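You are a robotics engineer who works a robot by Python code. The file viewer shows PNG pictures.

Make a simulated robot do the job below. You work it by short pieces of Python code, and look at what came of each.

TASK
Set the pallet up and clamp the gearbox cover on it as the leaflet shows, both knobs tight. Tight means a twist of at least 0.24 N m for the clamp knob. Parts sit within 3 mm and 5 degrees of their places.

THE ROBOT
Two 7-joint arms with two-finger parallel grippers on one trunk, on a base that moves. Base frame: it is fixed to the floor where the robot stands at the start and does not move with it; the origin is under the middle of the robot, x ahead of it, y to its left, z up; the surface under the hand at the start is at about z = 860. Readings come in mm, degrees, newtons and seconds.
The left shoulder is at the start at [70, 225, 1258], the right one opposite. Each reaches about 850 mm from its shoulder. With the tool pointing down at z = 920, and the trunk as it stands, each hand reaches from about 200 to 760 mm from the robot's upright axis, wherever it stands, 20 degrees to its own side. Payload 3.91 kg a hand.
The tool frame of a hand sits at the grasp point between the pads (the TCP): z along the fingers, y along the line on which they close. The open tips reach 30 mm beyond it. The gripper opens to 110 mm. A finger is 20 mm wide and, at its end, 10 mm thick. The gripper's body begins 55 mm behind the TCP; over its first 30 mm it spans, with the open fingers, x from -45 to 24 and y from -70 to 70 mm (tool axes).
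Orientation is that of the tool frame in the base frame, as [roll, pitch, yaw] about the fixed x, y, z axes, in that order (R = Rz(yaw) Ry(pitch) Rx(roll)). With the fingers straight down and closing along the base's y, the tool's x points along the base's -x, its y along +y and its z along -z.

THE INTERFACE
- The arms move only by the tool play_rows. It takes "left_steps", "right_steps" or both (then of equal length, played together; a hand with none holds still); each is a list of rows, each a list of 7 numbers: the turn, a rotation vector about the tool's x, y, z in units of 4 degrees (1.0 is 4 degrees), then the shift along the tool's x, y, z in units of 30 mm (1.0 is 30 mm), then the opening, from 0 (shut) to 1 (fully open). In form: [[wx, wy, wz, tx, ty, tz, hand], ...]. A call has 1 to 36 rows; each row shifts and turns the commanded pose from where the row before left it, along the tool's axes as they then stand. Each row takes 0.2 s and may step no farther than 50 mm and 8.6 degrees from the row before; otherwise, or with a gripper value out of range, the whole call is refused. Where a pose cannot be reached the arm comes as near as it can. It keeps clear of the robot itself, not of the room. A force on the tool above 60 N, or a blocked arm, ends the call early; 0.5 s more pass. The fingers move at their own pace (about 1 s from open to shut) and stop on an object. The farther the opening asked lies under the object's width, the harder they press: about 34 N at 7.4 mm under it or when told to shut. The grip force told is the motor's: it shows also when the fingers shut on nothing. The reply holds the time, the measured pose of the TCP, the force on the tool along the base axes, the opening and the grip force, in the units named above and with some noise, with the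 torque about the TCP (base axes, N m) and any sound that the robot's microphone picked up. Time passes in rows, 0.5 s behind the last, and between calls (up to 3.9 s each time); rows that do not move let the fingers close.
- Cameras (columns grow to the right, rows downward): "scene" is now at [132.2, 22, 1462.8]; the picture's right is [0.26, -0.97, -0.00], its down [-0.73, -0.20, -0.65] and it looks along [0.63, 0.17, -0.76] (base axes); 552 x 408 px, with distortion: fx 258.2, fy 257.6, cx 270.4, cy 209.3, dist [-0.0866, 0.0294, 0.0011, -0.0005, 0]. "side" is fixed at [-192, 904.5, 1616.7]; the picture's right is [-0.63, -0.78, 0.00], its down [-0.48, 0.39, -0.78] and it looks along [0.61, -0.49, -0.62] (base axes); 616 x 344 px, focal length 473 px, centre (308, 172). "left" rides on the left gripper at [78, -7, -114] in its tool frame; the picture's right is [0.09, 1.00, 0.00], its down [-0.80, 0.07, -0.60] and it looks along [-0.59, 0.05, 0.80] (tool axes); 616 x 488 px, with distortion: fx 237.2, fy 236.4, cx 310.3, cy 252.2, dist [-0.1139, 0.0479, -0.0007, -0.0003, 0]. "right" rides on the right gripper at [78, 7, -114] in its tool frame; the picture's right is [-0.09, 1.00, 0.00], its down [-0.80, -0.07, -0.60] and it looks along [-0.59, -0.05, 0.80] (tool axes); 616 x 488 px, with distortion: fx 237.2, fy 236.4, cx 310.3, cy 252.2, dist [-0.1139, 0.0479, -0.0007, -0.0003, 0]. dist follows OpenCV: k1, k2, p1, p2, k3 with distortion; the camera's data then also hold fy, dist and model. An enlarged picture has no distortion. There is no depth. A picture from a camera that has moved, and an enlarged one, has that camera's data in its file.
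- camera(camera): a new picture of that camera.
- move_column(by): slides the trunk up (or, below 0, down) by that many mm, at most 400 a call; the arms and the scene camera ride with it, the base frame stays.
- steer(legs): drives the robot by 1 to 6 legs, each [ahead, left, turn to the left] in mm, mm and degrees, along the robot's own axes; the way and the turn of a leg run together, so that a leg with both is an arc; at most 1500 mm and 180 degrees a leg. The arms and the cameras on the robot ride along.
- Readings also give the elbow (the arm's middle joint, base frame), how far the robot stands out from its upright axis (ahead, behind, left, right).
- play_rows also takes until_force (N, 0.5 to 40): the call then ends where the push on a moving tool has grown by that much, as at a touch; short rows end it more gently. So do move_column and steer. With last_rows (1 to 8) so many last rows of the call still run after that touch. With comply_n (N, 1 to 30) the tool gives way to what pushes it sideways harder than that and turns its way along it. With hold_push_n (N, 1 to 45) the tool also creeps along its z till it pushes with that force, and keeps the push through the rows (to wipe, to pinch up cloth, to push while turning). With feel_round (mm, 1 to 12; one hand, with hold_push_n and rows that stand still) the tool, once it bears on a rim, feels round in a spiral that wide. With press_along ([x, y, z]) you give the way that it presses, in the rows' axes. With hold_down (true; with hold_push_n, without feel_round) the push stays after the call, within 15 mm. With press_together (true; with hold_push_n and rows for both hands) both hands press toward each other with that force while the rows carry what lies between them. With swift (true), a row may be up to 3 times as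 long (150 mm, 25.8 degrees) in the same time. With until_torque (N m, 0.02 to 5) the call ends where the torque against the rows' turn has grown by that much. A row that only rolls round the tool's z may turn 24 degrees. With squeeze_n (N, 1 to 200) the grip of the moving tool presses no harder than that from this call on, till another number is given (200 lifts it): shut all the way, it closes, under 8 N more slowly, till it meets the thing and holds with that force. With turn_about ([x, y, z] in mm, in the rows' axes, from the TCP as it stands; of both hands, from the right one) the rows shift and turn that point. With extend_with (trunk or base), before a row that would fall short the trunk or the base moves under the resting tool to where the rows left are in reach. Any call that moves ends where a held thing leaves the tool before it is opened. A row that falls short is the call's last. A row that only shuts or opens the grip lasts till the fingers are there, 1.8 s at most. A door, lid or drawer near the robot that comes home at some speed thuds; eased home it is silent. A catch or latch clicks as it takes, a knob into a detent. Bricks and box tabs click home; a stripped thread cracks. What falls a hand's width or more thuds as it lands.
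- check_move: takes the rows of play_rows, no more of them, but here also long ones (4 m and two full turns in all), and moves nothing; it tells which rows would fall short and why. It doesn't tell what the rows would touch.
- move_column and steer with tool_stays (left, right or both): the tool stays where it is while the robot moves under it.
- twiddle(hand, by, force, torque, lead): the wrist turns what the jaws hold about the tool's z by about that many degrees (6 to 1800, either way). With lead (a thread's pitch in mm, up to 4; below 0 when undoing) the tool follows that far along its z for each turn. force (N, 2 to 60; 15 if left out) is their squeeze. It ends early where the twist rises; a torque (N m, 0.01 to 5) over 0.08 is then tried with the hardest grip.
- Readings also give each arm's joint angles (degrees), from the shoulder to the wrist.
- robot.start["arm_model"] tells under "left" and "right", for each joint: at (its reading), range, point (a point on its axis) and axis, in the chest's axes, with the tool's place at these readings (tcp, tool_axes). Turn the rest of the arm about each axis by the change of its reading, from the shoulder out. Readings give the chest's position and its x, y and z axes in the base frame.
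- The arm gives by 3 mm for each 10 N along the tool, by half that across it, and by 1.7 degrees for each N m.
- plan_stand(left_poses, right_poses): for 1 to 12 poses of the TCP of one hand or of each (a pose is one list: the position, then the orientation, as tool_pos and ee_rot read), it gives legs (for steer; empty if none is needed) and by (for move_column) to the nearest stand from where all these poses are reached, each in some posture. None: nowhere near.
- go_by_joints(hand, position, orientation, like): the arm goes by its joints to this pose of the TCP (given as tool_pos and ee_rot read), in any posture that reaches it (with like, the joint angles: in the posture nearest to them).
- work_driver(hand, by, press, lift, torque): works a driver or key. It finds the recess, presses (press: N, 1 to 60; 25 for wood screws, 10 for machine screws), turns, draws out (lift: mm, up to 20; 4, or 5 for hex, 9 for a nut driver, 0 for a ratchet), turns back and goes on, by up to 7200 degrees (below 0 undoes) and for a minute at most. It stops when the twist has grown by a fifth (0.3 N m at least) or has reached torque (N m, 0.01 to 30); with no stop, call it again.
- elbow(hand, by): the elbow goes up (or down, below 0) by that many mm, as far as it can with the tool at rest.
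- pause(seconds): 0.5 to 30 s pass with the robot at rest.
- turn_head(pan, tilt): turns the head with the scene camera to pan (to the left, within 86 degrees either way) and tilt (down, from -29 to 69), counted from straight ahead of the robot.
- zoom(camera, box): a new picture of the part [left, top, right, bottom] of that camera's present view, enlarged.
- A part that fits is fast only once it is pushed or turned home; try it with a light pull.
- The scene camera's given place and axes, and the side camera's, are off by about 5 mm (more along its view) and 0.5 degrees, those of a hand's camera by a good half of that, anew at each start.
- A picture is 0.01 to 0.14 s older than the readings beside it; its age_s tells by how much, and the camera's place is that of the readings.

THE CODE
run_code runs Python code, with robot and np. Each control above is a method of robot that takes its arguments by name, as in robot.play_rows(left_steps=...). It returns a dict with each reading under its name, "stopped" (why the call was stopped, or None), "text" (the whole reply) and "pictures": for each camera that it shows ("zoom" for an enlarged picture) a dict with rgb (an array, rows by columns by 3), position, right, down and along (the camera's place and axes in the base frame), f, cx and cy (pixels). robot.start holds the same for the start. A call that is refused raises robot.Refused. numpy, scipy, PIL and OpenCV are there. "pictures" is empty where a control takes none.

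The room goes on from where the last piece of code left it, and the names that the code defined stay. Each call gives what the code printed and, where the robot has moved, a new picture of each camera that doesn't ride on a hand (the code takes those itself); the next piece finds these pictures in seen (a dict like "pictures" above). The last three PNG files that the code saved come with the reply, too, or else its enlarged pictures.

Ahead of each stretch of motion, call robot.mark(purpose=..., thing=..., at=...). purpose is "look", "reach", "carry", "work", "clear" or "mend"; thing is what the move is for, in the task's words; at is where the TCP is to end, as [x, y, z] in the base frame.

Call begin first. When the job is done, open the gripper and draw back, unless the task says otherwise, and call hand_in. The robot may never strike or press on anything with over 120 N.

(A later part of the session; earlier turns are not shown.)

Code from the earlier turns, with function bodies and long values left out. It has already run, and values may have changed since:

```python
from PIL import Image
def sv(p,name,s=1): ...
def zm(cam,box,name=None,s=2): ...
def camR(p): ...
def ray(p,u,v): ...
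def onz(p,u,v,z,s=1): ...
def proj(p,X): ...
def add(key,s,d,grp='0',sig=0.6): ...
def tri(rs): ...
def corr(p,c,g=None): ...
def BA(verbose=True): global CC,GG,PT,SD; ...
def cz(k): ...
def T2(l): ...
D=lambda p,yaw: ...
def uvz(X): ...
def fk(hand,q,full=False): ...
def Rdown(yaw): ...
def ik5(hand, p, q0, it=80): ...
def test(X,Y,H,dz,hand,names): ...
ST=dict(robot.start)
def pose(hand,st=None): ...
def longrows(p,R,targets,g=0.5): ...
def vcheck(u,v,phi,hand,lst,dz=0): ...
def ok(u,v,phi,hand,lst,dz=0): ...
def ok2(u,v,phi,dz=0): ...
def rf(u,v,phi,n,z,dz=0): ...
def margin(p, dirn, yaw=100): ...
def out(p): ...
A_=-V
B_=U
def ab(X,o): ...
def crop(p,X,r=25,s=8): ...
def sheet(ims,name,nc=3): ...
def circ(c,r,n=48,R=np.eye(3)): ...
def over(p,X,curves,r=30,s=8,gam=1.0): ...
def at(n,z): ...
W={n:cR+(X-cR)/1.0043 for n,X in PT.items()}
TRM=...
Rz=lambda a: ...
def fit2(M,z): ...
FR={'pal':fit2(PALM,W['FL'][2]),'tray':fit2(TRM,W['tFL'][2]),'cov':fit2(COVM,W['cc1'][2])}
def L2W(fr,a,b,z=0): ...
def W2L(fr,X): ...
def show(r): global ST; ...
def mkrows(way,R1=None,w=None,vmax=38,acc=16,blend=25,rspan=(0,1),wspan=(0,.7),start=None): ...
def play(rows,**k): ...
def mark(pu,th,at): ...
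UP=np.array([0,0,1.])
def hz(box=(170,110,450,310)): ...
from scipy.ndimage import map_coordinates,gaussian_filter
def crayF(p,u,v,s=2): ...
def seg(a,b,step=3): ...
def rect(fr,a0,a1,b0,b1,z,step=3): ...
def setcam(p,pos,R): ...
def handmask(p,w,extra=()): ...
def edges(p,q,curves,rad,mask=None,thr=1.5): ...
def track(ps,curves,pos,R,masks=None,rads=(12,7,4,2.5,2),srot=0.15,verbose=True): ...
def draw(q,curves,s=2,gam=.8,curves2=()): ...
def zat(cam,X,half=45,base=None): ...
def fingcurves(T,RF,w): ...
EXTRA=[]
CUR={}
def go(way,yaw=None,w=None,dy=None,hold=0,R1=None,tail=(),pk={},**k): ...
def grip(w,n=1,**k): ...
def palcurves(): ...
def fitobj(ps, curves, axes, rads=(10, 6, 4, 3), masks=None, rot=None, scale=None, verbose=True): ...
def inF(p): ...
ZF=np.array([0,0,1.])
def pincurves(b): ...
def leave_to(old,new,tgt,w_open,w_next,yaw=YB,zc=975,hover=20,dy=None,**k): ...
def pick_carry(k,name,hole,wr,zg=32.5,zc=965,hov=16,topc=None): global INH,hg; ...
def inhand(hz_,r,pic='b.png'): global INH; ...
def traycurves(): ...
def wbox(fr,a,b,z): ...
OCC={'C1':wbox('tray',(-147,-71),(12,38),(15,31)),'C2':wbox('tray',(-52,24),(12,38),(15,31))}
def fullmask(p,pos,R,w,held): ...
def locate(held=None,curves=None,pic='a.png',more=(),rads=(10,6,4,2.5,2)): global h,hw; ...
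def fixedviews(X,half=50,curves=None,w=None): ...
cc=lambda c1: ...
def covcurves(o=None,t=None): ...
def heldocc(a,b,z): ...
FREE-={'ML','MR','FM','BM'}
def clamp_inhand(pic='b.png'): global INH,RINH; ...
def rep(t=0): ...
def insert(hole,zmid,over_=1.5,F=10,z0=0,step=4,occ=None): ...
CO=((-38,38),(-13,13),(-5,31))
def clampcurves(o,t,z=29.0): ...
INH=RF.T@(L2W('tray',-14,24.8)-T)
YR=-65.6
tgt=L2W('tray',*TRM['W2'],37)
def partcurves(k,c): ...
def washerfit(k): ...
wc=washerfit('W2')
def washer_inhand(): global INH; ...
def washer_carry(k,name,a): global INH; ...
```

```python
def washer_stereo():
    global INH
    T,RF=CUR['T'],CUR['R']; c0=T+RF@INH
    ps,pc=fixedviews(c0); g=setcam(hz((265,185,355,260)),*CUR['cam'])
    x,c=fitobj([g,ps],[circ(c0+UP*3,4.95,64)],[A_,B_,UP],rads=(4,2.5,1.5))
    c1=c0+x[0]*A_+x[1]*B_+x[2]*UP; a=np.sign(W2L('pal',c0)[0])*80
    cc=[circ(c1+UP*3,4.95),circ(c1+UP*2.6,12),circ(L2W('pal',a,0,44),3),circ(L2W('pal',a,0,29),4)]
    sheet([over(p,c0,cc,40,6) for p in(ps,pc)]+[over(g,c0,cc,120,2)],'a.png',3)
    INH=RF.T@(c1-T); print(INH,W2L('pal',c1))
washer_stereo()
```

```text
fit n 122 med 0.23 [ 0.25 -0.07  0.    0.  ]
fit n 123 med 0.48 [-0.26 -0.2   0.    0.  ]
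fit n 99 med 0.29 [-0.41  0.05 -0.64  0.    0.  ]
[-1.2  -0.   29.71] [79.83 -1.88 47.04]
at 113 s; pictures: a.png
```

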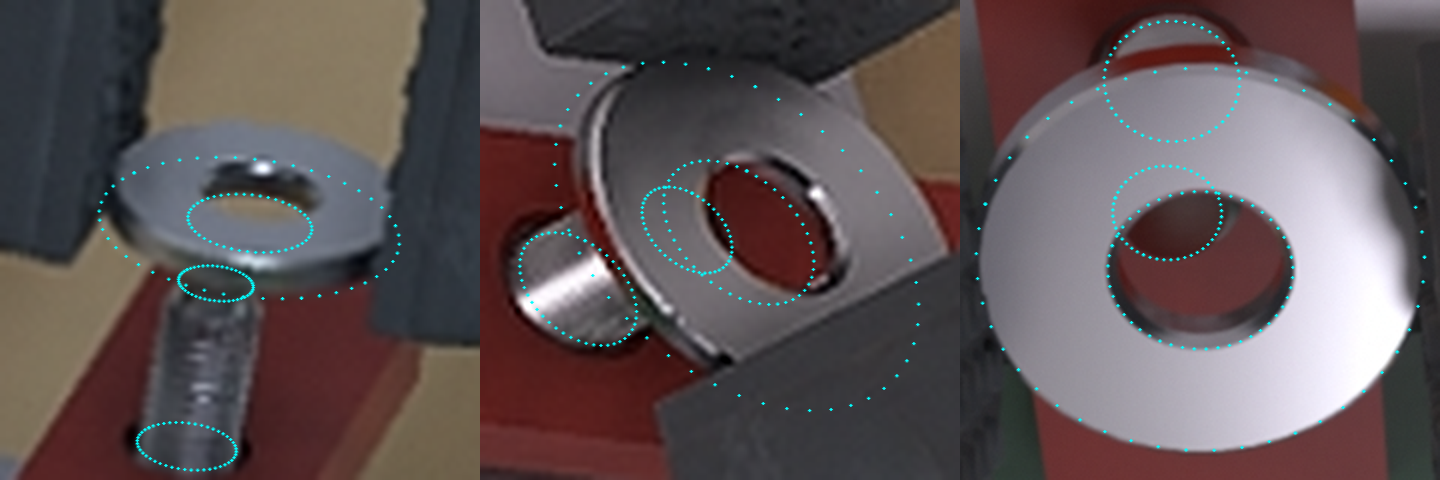

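```python
def escore(p,curves):
    if '_g' not in p: p['_g']=[gaussian_filter(p['rgb'][...,c].astype(float),0.8) for c in range(3)]
    s=[]
    for c in curves:
        uv=proj(p,c); t=np.gradient(uv,axis=0); t/=np.linalg.norm(t,axis=1)[:,None]; n=np.stack([-t[:,1],t[:,0]],1)
        d=np.sqrt(sum((map_coordinates(g,(uv+n).T[::-1],order=1)-map_coordinates(g,(uv-n).T[::-1],order=1))**2 for g in p['_g'])); s.append(np.sqrt(d))
    return np.concatenate(s).mean()
def arc(p,c,r,near):
    C=circ(c,r,72); d=p['position']-c; d[2]=0; d/=np.linalg.norm(d); a0=np.arctan2(d[1],d[0])+(0 if near else np.pi)
    t=a0+np.linspace(-1.2,1.2,30); return c+np.stack([r*np.cos(t),r*np.sin(t),0*t],1)
def ray_stereo(model,cams=(0,1),rng=4,r=40,s=6):
    global INH
    T,RF=CUR['T'],CUR['R']; c0=T+RF@INH
    P=fixedviews(c0); g=setcam(hz((255,175,365,270)),*CUR['cam']); d=g['position']-c0; d/=np.linalg.norm(d)
    ts=np.arange(-rng,rng+.01,.1); sc=np.array([[escore(p,model(p,c0+d*t)) for t in ts] for p in P]); print('best',ts[sc.argmax(1)])
    c1=c0+d*ts[sc[list(cams)].sum(0).argmax()]; a=np.sign(W2L('pal',c0)[0])*80
    st=[circ(L2W('pal',a,0,44),3)]
    sheet([over(p,c1,model(p,c1)+st,r,s,.7) for p in P]+[over(g,c1,model(g,c1)+st,120,2,.7)],'a.png',3)
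    INH=RF.T@(c1-T); print(INH,W2L('pal',c1))
wmodel=lambda p,c:[circ(c+UP*3,4.95,32),arc(p,c+UP*2.6,12,False),arc(p,c+UP*.4,12,True)]
INH=np.array([-0.79,0.05,29.06]); ray_stereo(wmodel)
```

```text
fit n 122 med 0.19 [ 0.25 -0.08  0.    0.  ]
fit n 122 med 0.5 [-0.27 -0.2   0.    0.  ]
best [1.9 2.1]
[ 0.24  0.16 27.35] [81.27 -2.05 49.39]
at 113 s; pictures: a.png
```

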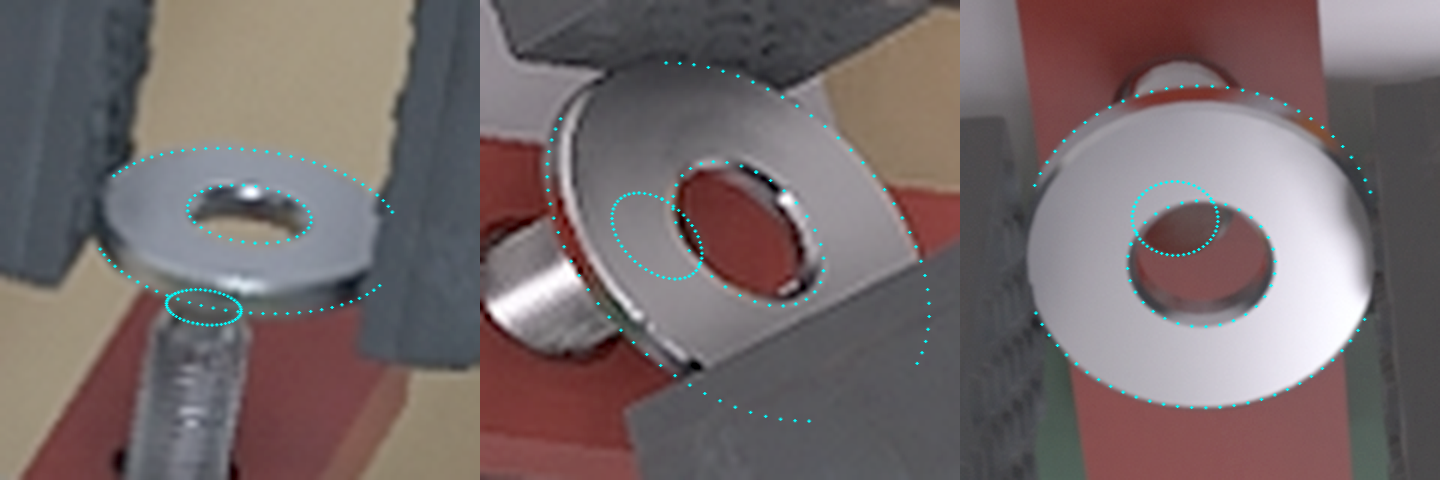

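```python
HB=((-14,14),(-14,14),(20,32))
e=insert((80,0),17.5,over_=0,F=4,z0=29,step=4); sv(zat('side',L2W('pal',80,0,30),50),'c.png',2)
```

```text
t 115.6 stop stopped in row 7 (right hand): the force on the tool changed by as much as was asked; the commanded pose now lies on the row's line, as far along as the tool got pos [568.2, -185.2, 939.8] rot [179.9, 0.2, -65.5] F [0.0, -0.1, 0.5] T [-0.02, 0.0, 0.01] w 22.6 gf 33.8 q [109.9, 69.3, -124.5, 124.0, -72.9, -3.0, 43.8]
{"right joints allow a turn about the tool's z of": [130.0, -210.0], 'stopped in row 7 (right hand)': "the force on the tool changed by as much as was asked; the commanded pose now lies on the row's line, as far along as the tool got"}
track n 329 med 0.24 dpos [-0.26  0.98 -1.04] drot [-0.13 -0.16 -0.03]
T [ 572.02 -186.27  939.24] rot [-179.85    0.18  -65.79] off [ 3.82 -1.07 -0.56] tray [ 199.84 -180.36   63.09] pal [79.79  0.15 57.01]
part at [79.94  0.06 29.66]
at 116 s; pictures: scene, side, a.png, c.png
```

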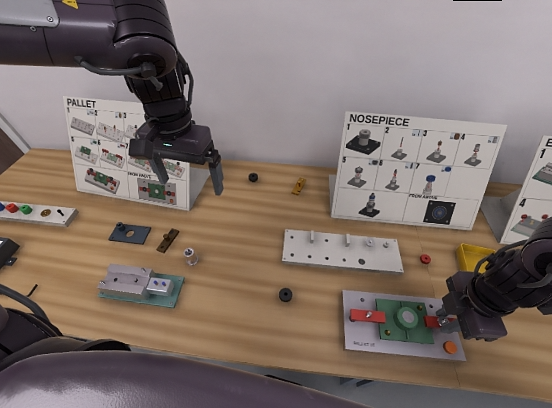

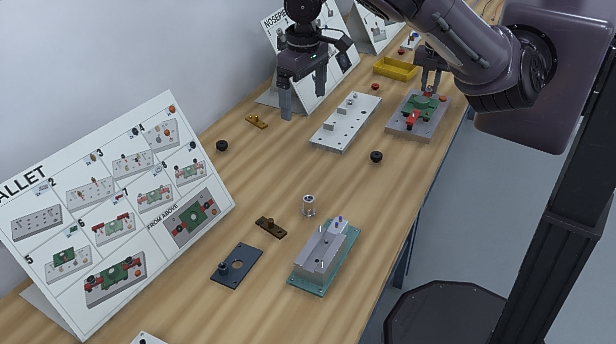

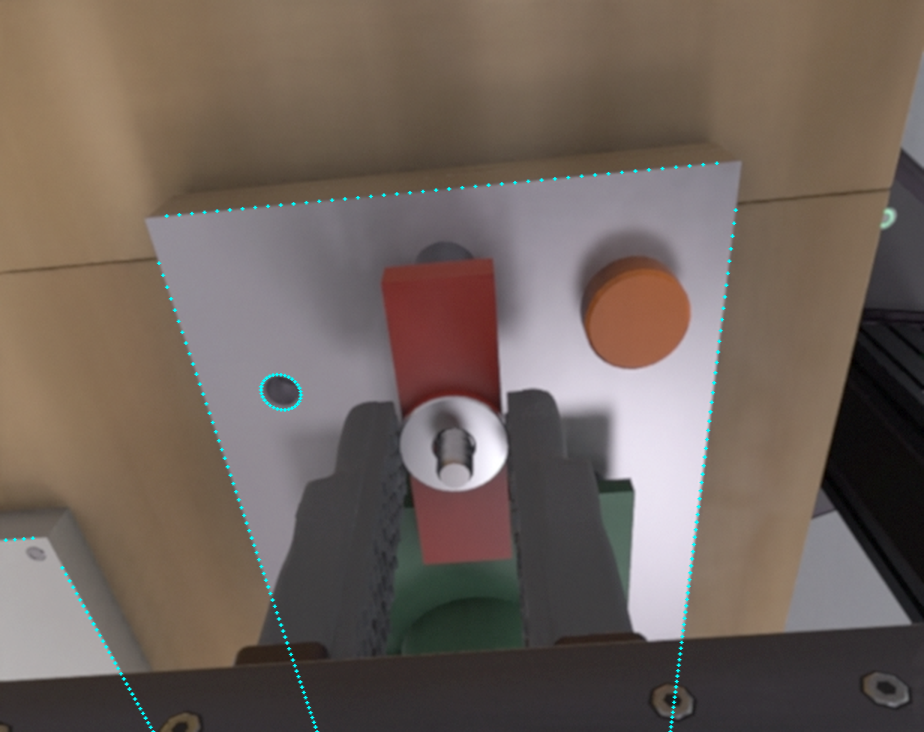

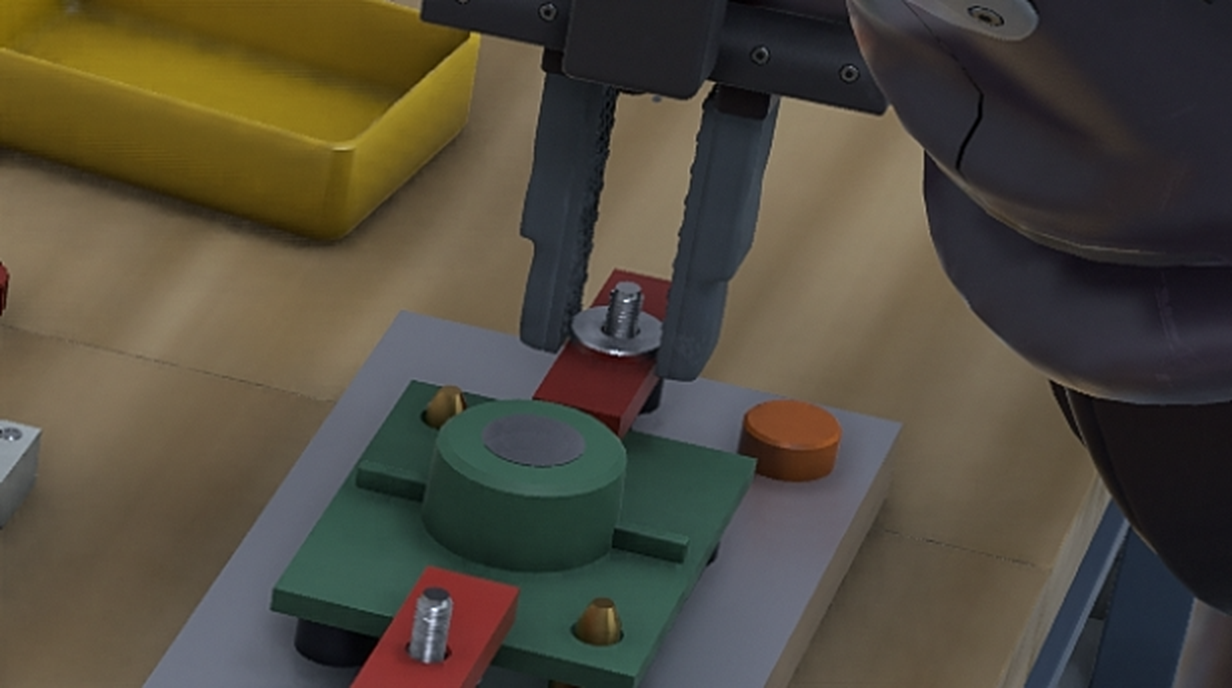

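```python
tgt=L2W('tray',*TRM['W1'],37)
leave_to('first washer','second washer',tgt,38,38,yaw=YR,zc=974,hover=20)
EXTRA[:]=[circ(L2W('tray',50,-30),8.8,48)]
T,RF=locate(); sv(zat('side',FR['pal'][0],50),'c.png',2)
```

```text
t 116.1 stop None pos [568.3, -185.4, 939.7] rot [179.9, 0.2, -65.5] F [0.1, 0.2, 0.5] T [-0.03, -0.02, -0.01] w 37.6 gf 0.2 q [109.8, 69.3, -124.5, 124.0, -73.0, -2.9, 43.7]
{'left_mean force': [0.04, 0.56, -0.32], 'right_mean force': [0.16, 0.15, -0.11], "right joints allow a turn about the tool's z of": [130.0, -210.0]}
t 119.3 stop None pos [701.1, 12.8, 932.5] rot [179.9, 0.0, -65.7] F [-0.3, 0.2, 0.6] T [0.02, 0.01, 0.01] w 37.6 gf 0.0 q [98.9, 23.2, -116.3, 79.0, -68.9, 12.2, 47.7]
{"right joints allow a turn about the tool's z of": [130.0, -230.0]}
track n 316 med 0.24 dpos [2.04 2.06 0.51] drot [-0.01  0.39  0.41]
T [705.98  13.59 932.54] rot [179.37   0.12 -65.74] off [4.88 0.79 0.04] tray [73.37 24.33 56.39] pal [-46.92 204.69  50.32]
at 119 s; pictures: scene, side, a.png, c.png
```

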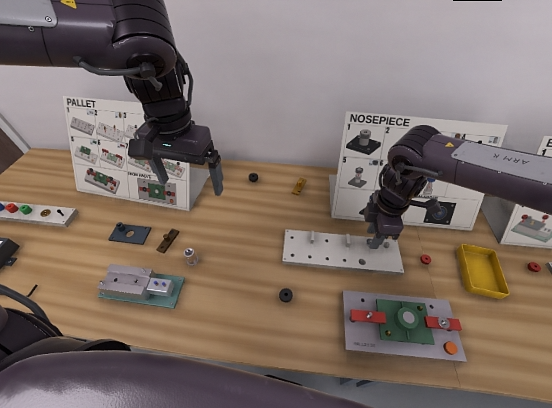

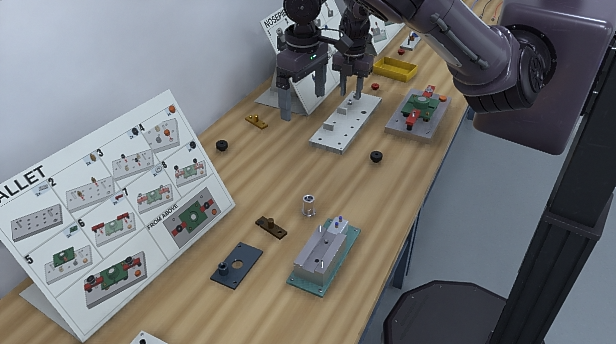

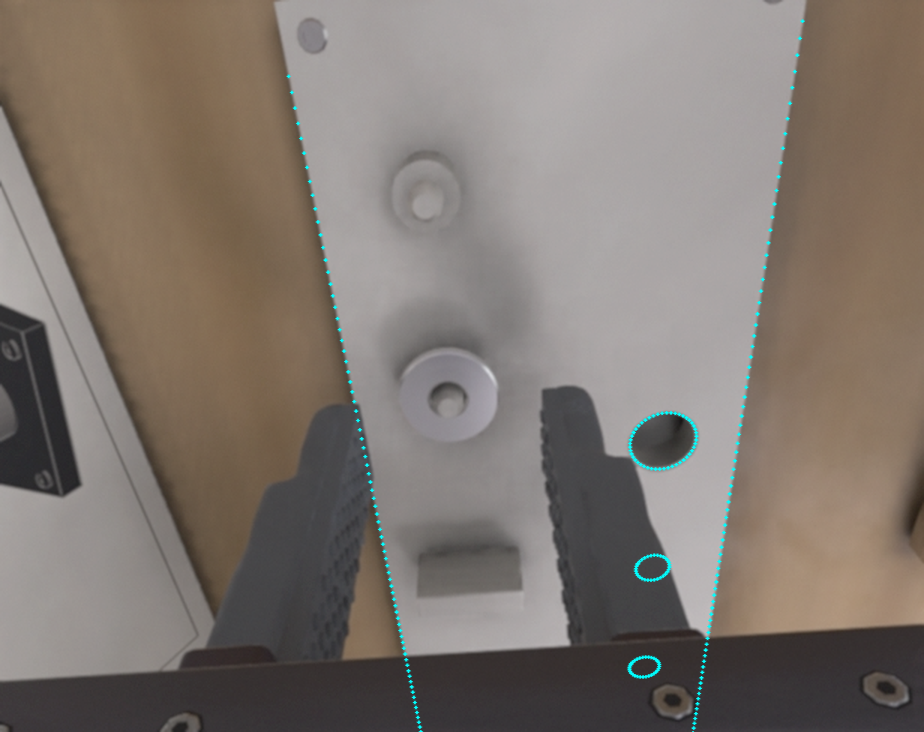

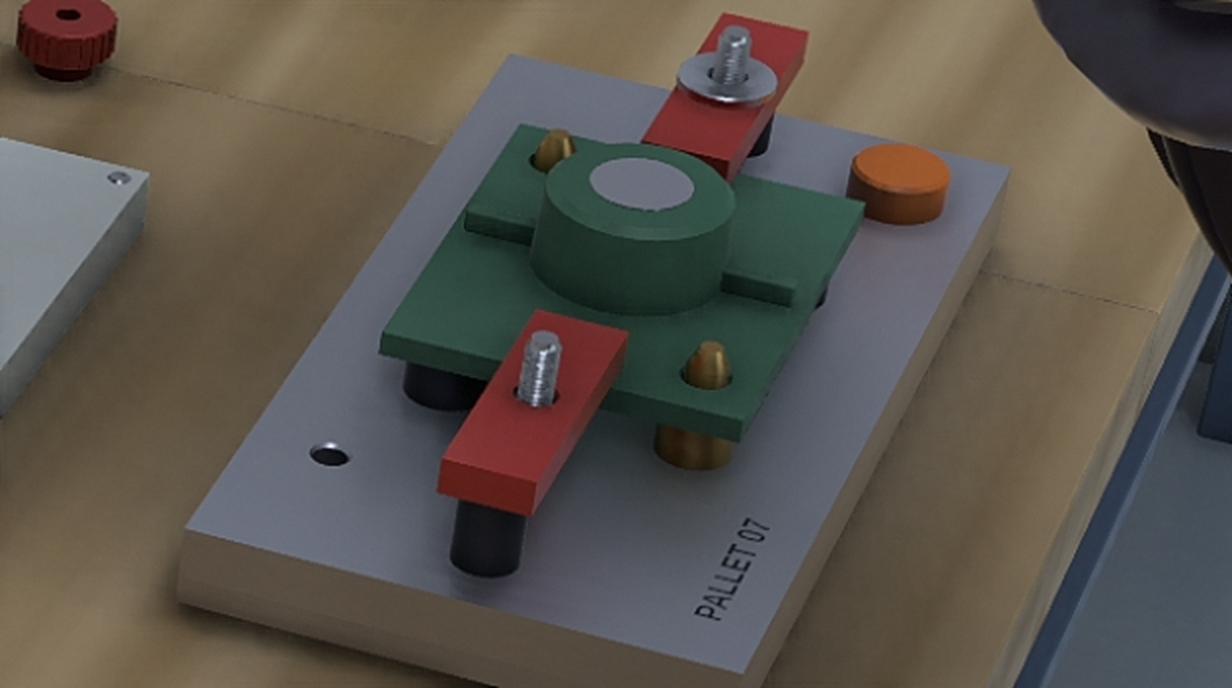

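```python
washer_carry('W1','second washer',-80); Image.open('a.png').save('c.png'); ray_stereo(wmodel,cams=(0,))
```

```text
t 120.4 stop None pos [703.4, 13.2, 913.9] rot [179.8, 0.1, -65.6] F [-0.6, -0.3, -0.4] T [0.01, -0.01, -0.01] w 37.6 gf 0.1 q [96.7, 22.5, -117.0, 77.1, -67.3, 11.3, 46.9]
{"right joints allow a turn about the tool's z of": [130.0, -230.0]}
t 121.6 stop None pos [704.1, 13.4, 914.3] rot [179.8, 0.0, -65.6] F [-0.7, -0.5, 3.0] T [-0.04, 0.02, 0.0] w 23.1 gf 33.9 q [96.7, 22.3, -117.0, 76.7, -67.4, 11.5, 46.8]
{'left_mean force': [-0.16, 0.04, -0.12], 'right_mean force': [0.05, -0.25, 0.39], "right joints allow a turn about the tool's z of": [130.0, -230.0]}
track n 321 med 0.25 dpos [ 0.26 -1.29 -0.47] drot [-0.23  0.27  0.25]
T [708.61  13.05 914.12] rot [179.39   0.21 -65.8 ] off [ 4.51 -0.35 -0.18] tray [74.96 26.5  37.97] pal [-45.33 206.87  31.89]
in hand [ 0.15  1.2  27.98]
t 124.3 stop None pos [502.1, -44.0, 957.0] rot [179.8, 0.1, -65.6] F [-0.5, -0.1, 0.1] T [-0.03, -0.03, -0.03] w 23.1 gf 33.9 q [106.9, 39.8, -116.4, 129.5, -69.9, 0.4, 78.3]
{"right joints allow a turn about the tool's z of": [90.0, -260.0]}
track n 542 med 0.31 dpos [-1.86  0.41 -0.01] drot [-0.02 -0.22 -0.08]
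T [505.53 -43.78 956.75] rot [-179.97    0.03  -65.81] off [ 3.43  0.22 -0.25] tray [  42.6  -181.89   80.6 ] pal [-77.45  -1.56  74.52]
fit n 69 med 0.24 [-0.17  0.06  0.    0.03]
INH [-0.02  0.16 27.98] part at [-77.48  -1.71  46.54]
fit n 214 med 0.28 [0.19 0.32 0.   0.  ]
fit n 120 med 0.24 [-0.97 -0.18  0.    0.  ]
best [0.5 1.8]
[ 0.24  0.19 27.56] [-77.22  -1.74  46.96]
at 124 s; pictures: scene, side, b.png, c.png, a.png
```

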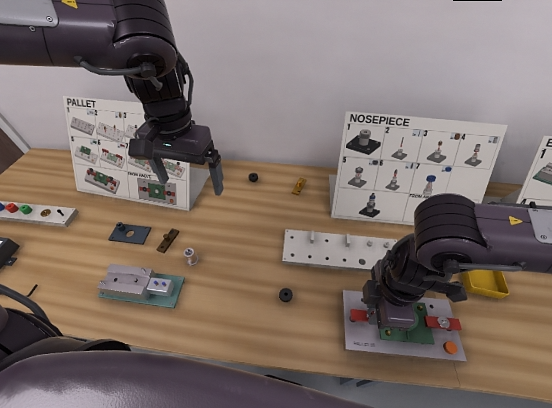

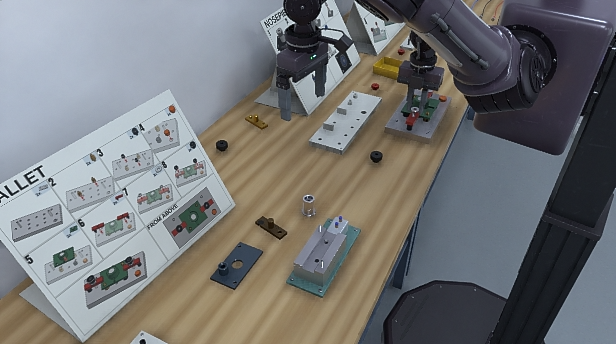

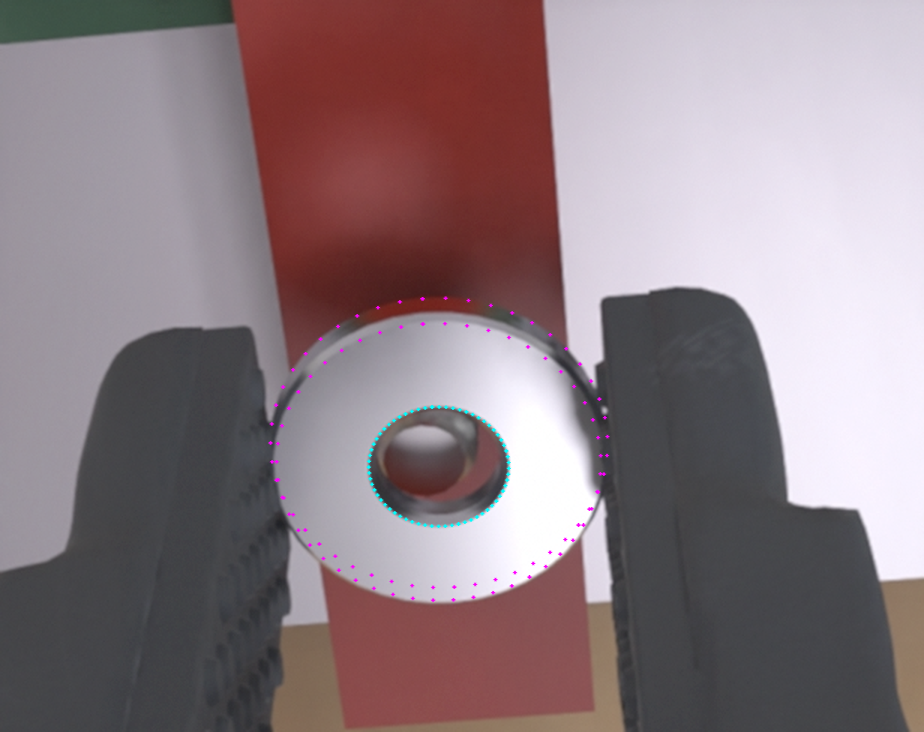

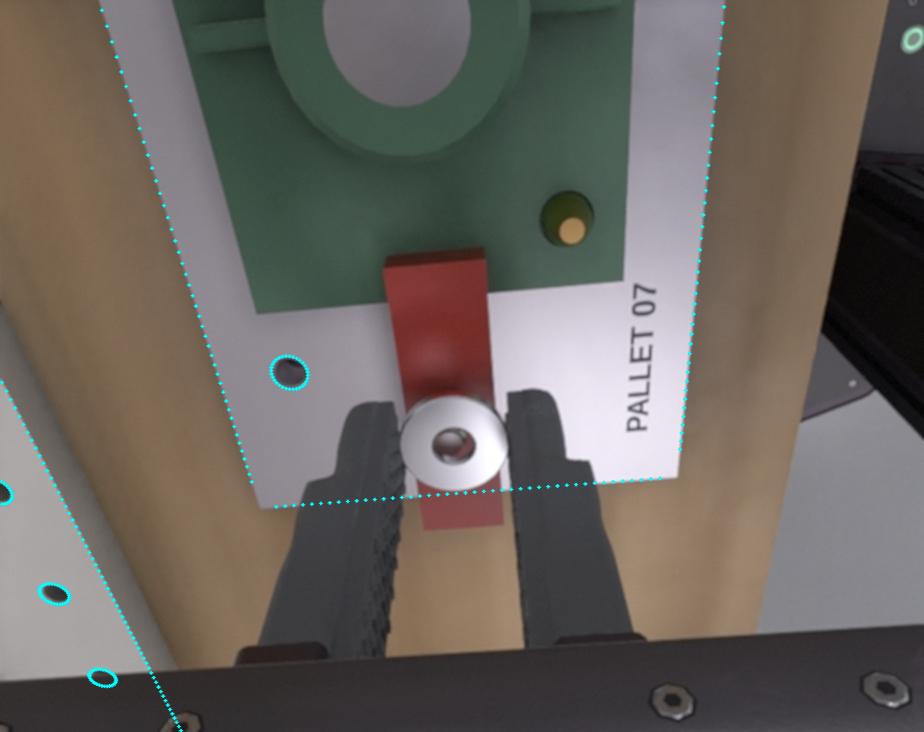

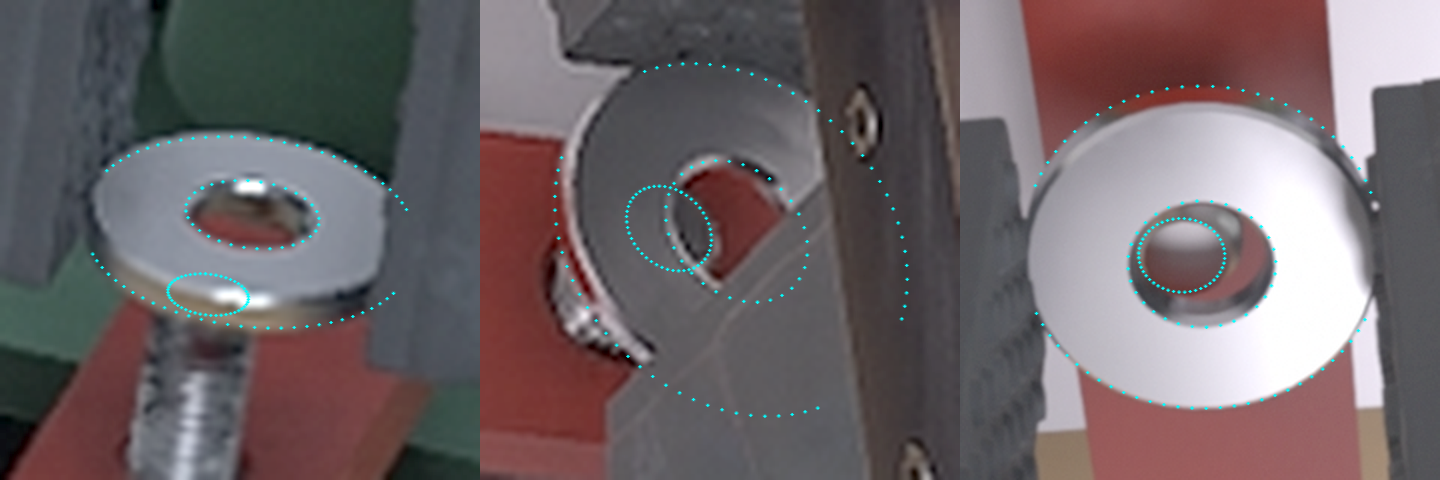

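```python
e=insert((-80,0),17.6,over_=0,F=4,z0=29,step=4); sv(zat('side',L2W('pal',-80,0,30),50),'c.png',2)
```

```text
t 126.3 stop stopped in row 7 (right hand): the force on the tool changed by as much as was asked; the commanded pose now lies on the row's line, as far along as the tool got pos [502.3, -38.8, 941.1] rot [179.8, 0.0, -65.6] F [0.1, 0.4, -1.2] T [0.01, 0.03, 0.0] w 23.1 gf 34.3 q [104.5, 38.5, -117.3, 127.8, -68.8, -1.8, 77.8]
{"right joints allow a turn about the tool's z of": [90.0, -260.0], 'stopped in row 7 (right hand)': "the force on the tool changed by as much as was asked; the commanded pose now lies on the row's line, as far along as the tool got"}
track n 453 med 0.24 dpos [-0.5  -2.29  0.66] drot [-0.06 -0.39 -0.19]
T [506.09 -40.38 941.66] rot [-179.85    0.06  -65.8 ] off [ 3.79 -1.58  0.56] tray [  39.75 -179.97   65.51] pal [-80.31   0.36  59.43]
part at [-80.1    0.24  31.88]
at 126 s; pictures: scene, side, a.png, c.png
```

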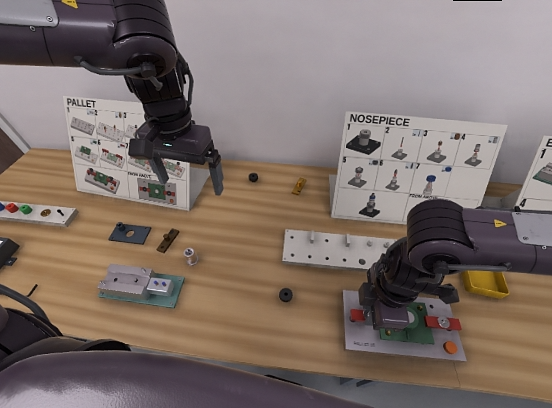

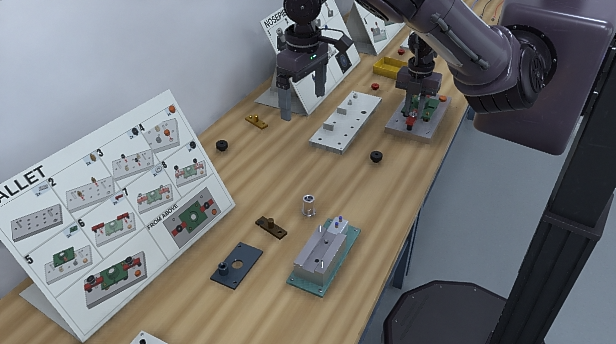

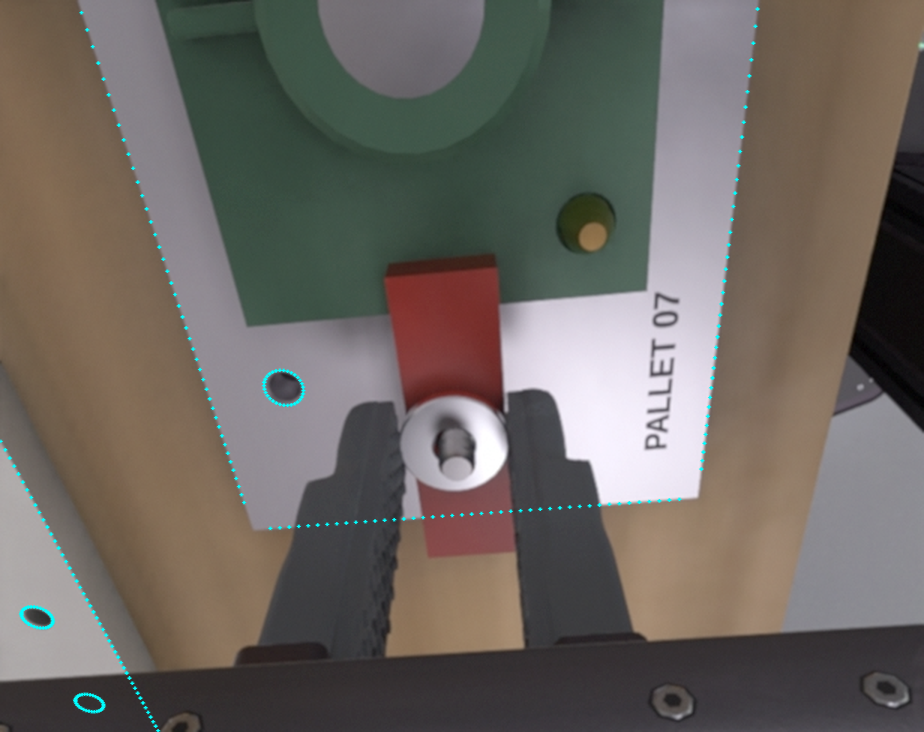

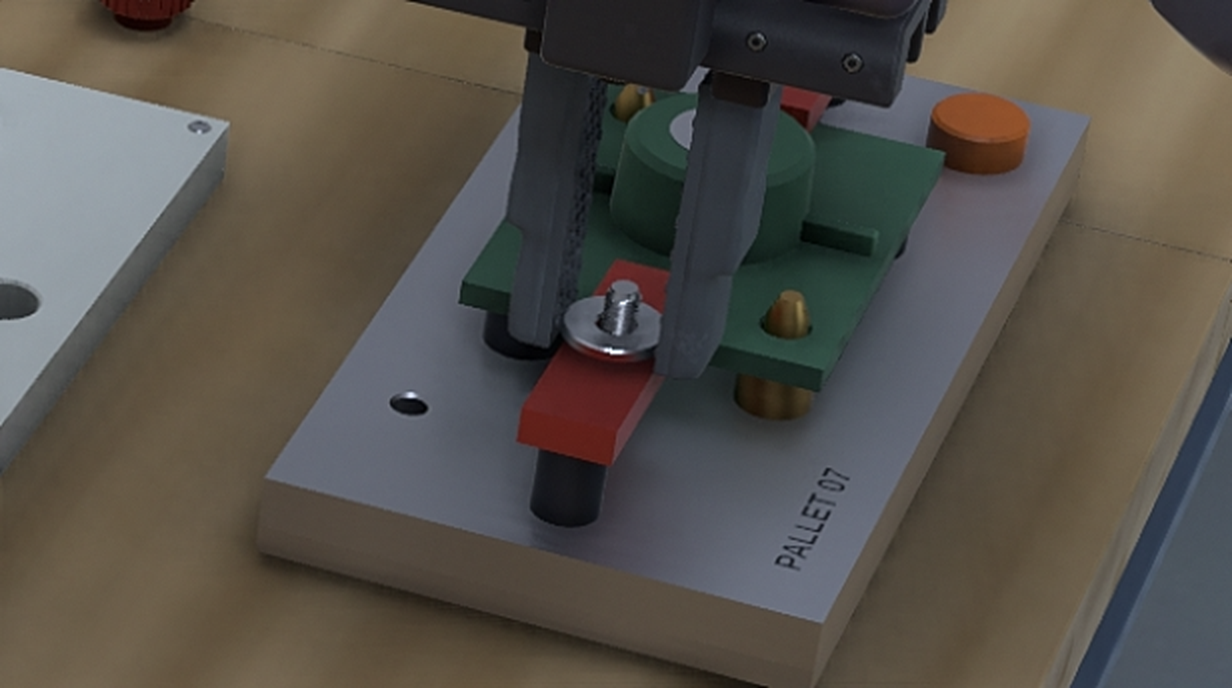

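```python
K1=np.array([*W['K1'][:2],860.2]); tgt=K1+UP*35
leave_to('second washer','first clamp knob',tgt,38,48,yaw=24.4,zc=974,hover=26,rspan=(.22,.95))
T,RF=locate(more=[circ(K1+UP*22,16),circ(K1+UP*22,4)]); sv(zat('side',FR['pal'][0],50),'c.png',2)
def knobfit(K):
    g=setcam(hz((255,150,365,245)),*CUR['cam']); c0=K+UP*22
    x,c=fitobj([g],[circ(c0,4.1,48)],[A_,B_],scale=c0,rads=(16,8,4,3)); K=K+x[0]*A_+x[1]*B_
    draw(g,c,1.5,.55,curves2=[circ(K+UP*22,15.7),circ(K+UP*9,15.7)]).save('b.png'); return K
K1=knobfit(K1); print(K1)
```

```text
t 127.2 stop None pos [502.5, -38.5, 940.6] rot [179.7, 0.0, -65.6] F [0.2, -0.5, -0.2] T [0.03, 0.0, -0.02] w 37.5 gf 0.1 q [104.5, 38.4, -117.3, 127.7, -68.7, -1.8, 77.8]
{'left_mean force': [0.39, 0.15, -0.03], 'right_mean force': [0.1, -0.22, 0.1], "right joints allow a turn about the tool's z of": [90.0, -260.0]}
t 130.4 stop None pos [463.0, 139.9, 921.1] rot [179.5, 0.2, 24.7] F [0.2, -0.3, 0.1] T [0.01, 0.04, -0.02] w 48.0 gf 0.1 q [105.4, -1.5, -118.2, 104.0, -59.1, 8.4, 5.1]
{"right joints allow a turn about the tool's z of": [170.0, -150.0]}
track n 157 med 0.27 dpos [ 0.63 -0.86 -0.03] drot [ 0.3  -0.3   0.02]
T [467.65 138.41 921.23] rot [179.72  -0.09  24.46] off [ 4.65 -1.49  0.13] tray [-138.92 -140.93   45.08] pal [-259.02   39.19   39.01]
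fit n 53 med 0.2 [0.29 0.14 0.   0.17]
[469.24 138.24 860.2 ]
at 130 s; pictures: scene, side, a.png, c.png, b.png
```

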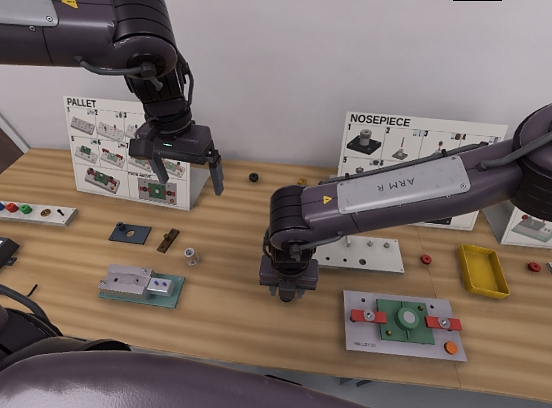

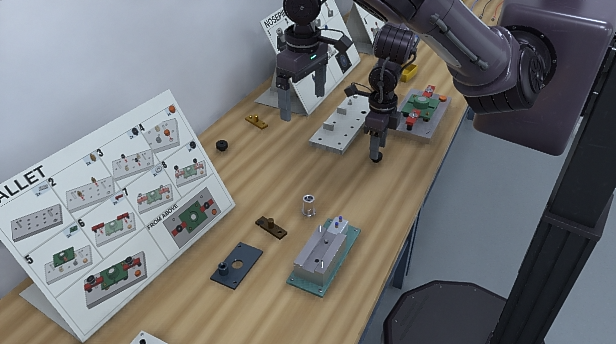

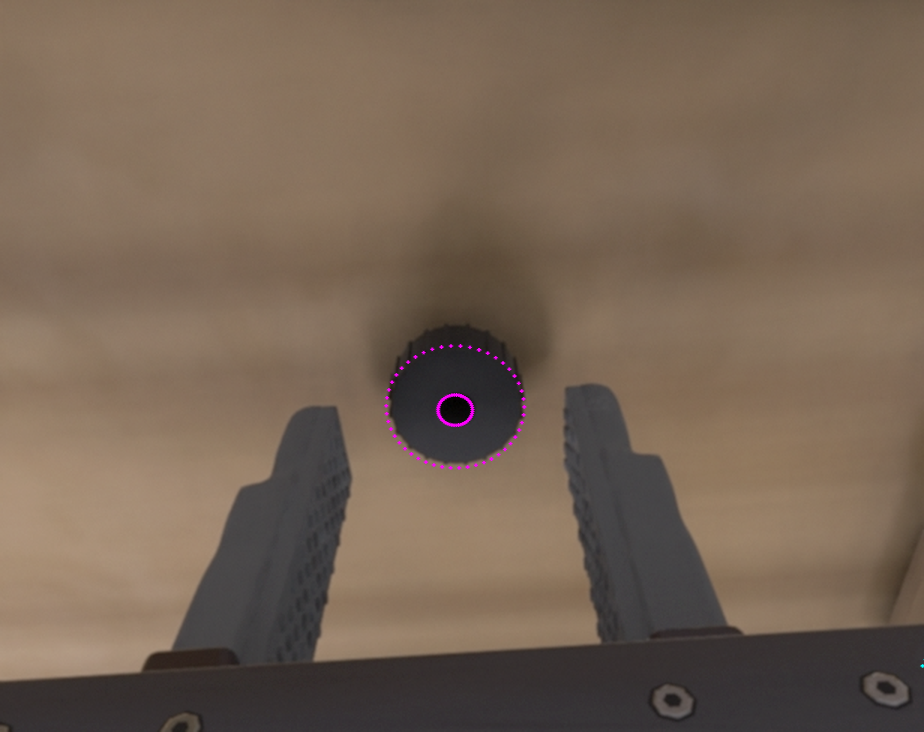

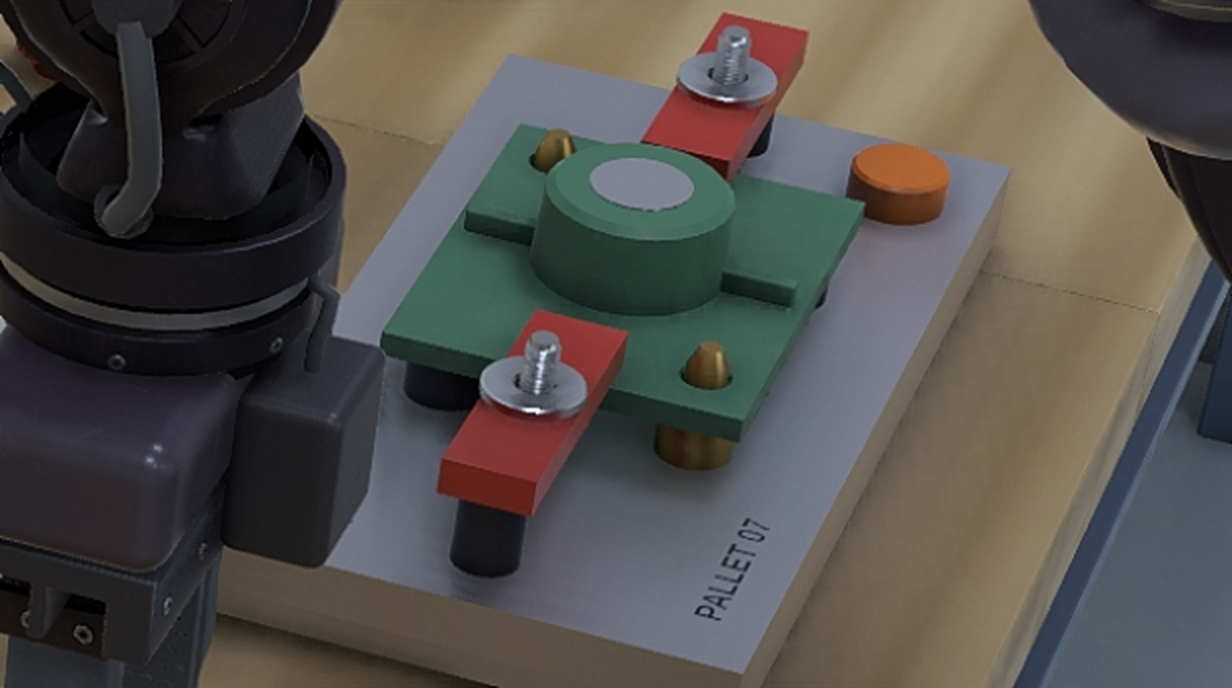

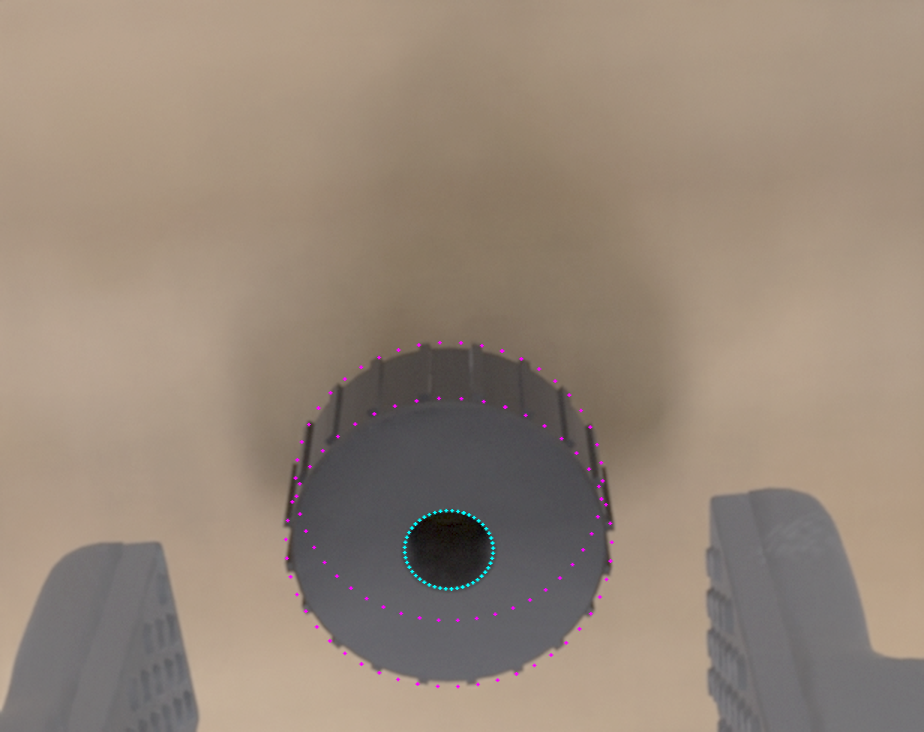

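```python
kmodel=lambda p,c:[circ(c+UP*22,4.25,32),arc(p,c+UP*21.8,15.2,False),arc(p,c+UP*9,15.2,True)]
def knob_inhand(pic='b.png'):
    global INH
    g=inF(hz((255,175,365,270))); x,c=fitobj([g],[circ(INH-ZF*22,4.25,48)],np.eye(3)[:2],scale=INH,rads=(16,8,4,3))
    INH=INH+[x[0],x[1],0]; draw(g,c,1.5,.55,curves2=[circ(INH-ZF*21.8,15.2),circ(INH-ZF*9,15.2)]).save(pic); print('INH',INH,'part at',W2L('pal',CUR['T']+CUR['R']@INH))
tgt=K1+UP*35
go([tgt+UP*14,tgt],24.4,acc=8); grip(0)
HB=((-18,18),(-18,18),(10,36))
T,RF=locate(HB,pic=None); INH=np.array([0,0,T[2]-860.2]); knob_inhand()
assert 26<ST['right_width']<33 and abs(INH[0])<1.6
dst=L2W('pal',80,0,44)-RF@INH
mark('carry','first clamp knob',dst)
go([[T[0],T[1],985],[dst[0],dst[1],988],dst+UP*7],blend=45,acc=12)
locate(HB,pic='c.png'); knob_inhand(); ray_stereo(kmodel,cams=(1,),r=48,s=5,rng=3)
```

```text
t 131.6 stop None pos [463.9, 139.1, 892.9] rot [-179.9, 0.3, 24.4] F [0.1, -0.4, 0.3] T [0.0, 0.02, 0.0] w 48.0 gf 0.1 q [102.1, -2.3, -120.6, 101.8, -57.1, 6.0, 3.9]
{"right joints allow a turn about the tool's z of": [180.0, -130.0]}
t 132.8 stop None pos [464.9, 139.5, 894.8] rot [180.0, 0.6, 24.4] F [0.4, 0.5, 0.2] T [0.0, 0.0, 0.0] w 30.9 gf 34.4 q [102.2, -2.2, -120.6, 101.7, -57.3, 6.4, 3.7]
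{'left_mean force': [-0.1, 0.15, -0.09], 'right_mean force': [-0.09, 0.01, -0.21], "right joints allow a turn about the tool's z of": [180.0, -130.0]}
track n 108 med 0.25 dpos [-0.56 -0.8   1.63] drot [ 0.24 -0.36 -0.  ]
T [469.4  138.07 896.06] rot [-179.75    0.23   24.31] off [ 4.5  -1.43  1.26] tray [-137.89 -139.48   19.91] pal [-257.99   40.64   13.84]
fit n 50 med 0.12 [ 0.04  0.02  0.   -0.02]
INH [ 0.04  0.02 35.86] part at [-258.12   40.54  -22.03]
t 136.8 stop None pos [570.1, -184.4, 968.8] rot [-179.9, 0.6, 24.4] F [-0.2, -0.9, 0.2] T [-0.01, 0.01, -0.04] w 30.9 gf 33.7 q [123.4, 66.8, -133.9, 125.6, -72.8, 3.3, -44.3]
{"right joints allow a turn about the tool's z of": [220.0, -130.0]}
track n 395 med 0.25 dpos [-1.67  0.43  0.62] drot [0.39 0.06 0.04]
T [ 573.76 -185.35  970.07] rot [179.95   0.2   24.41] off [ 3.66 -0.95  1.27] tray [ 199.72 -178.39   93.92] pal [79.66  2.11 87.84]
fit n 51 med 0.3 [-0.03  0.05  0.   -0.02]
INH [ 0.01  0.08 35.86] part at [79.77  2.   51.98]
fit n 115 med 0.25 [0.16 0.07 0.   0.  ]
fit n 125 med 0.27 [-0.25 -0.2   0.    0.  ]
best [1.1 1.8]
[ 0.9   0.18 34.3 ] [79.86  2.9  53.54]
at 137 s; pictures: scene, side, c.png, b.png, a.png
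```

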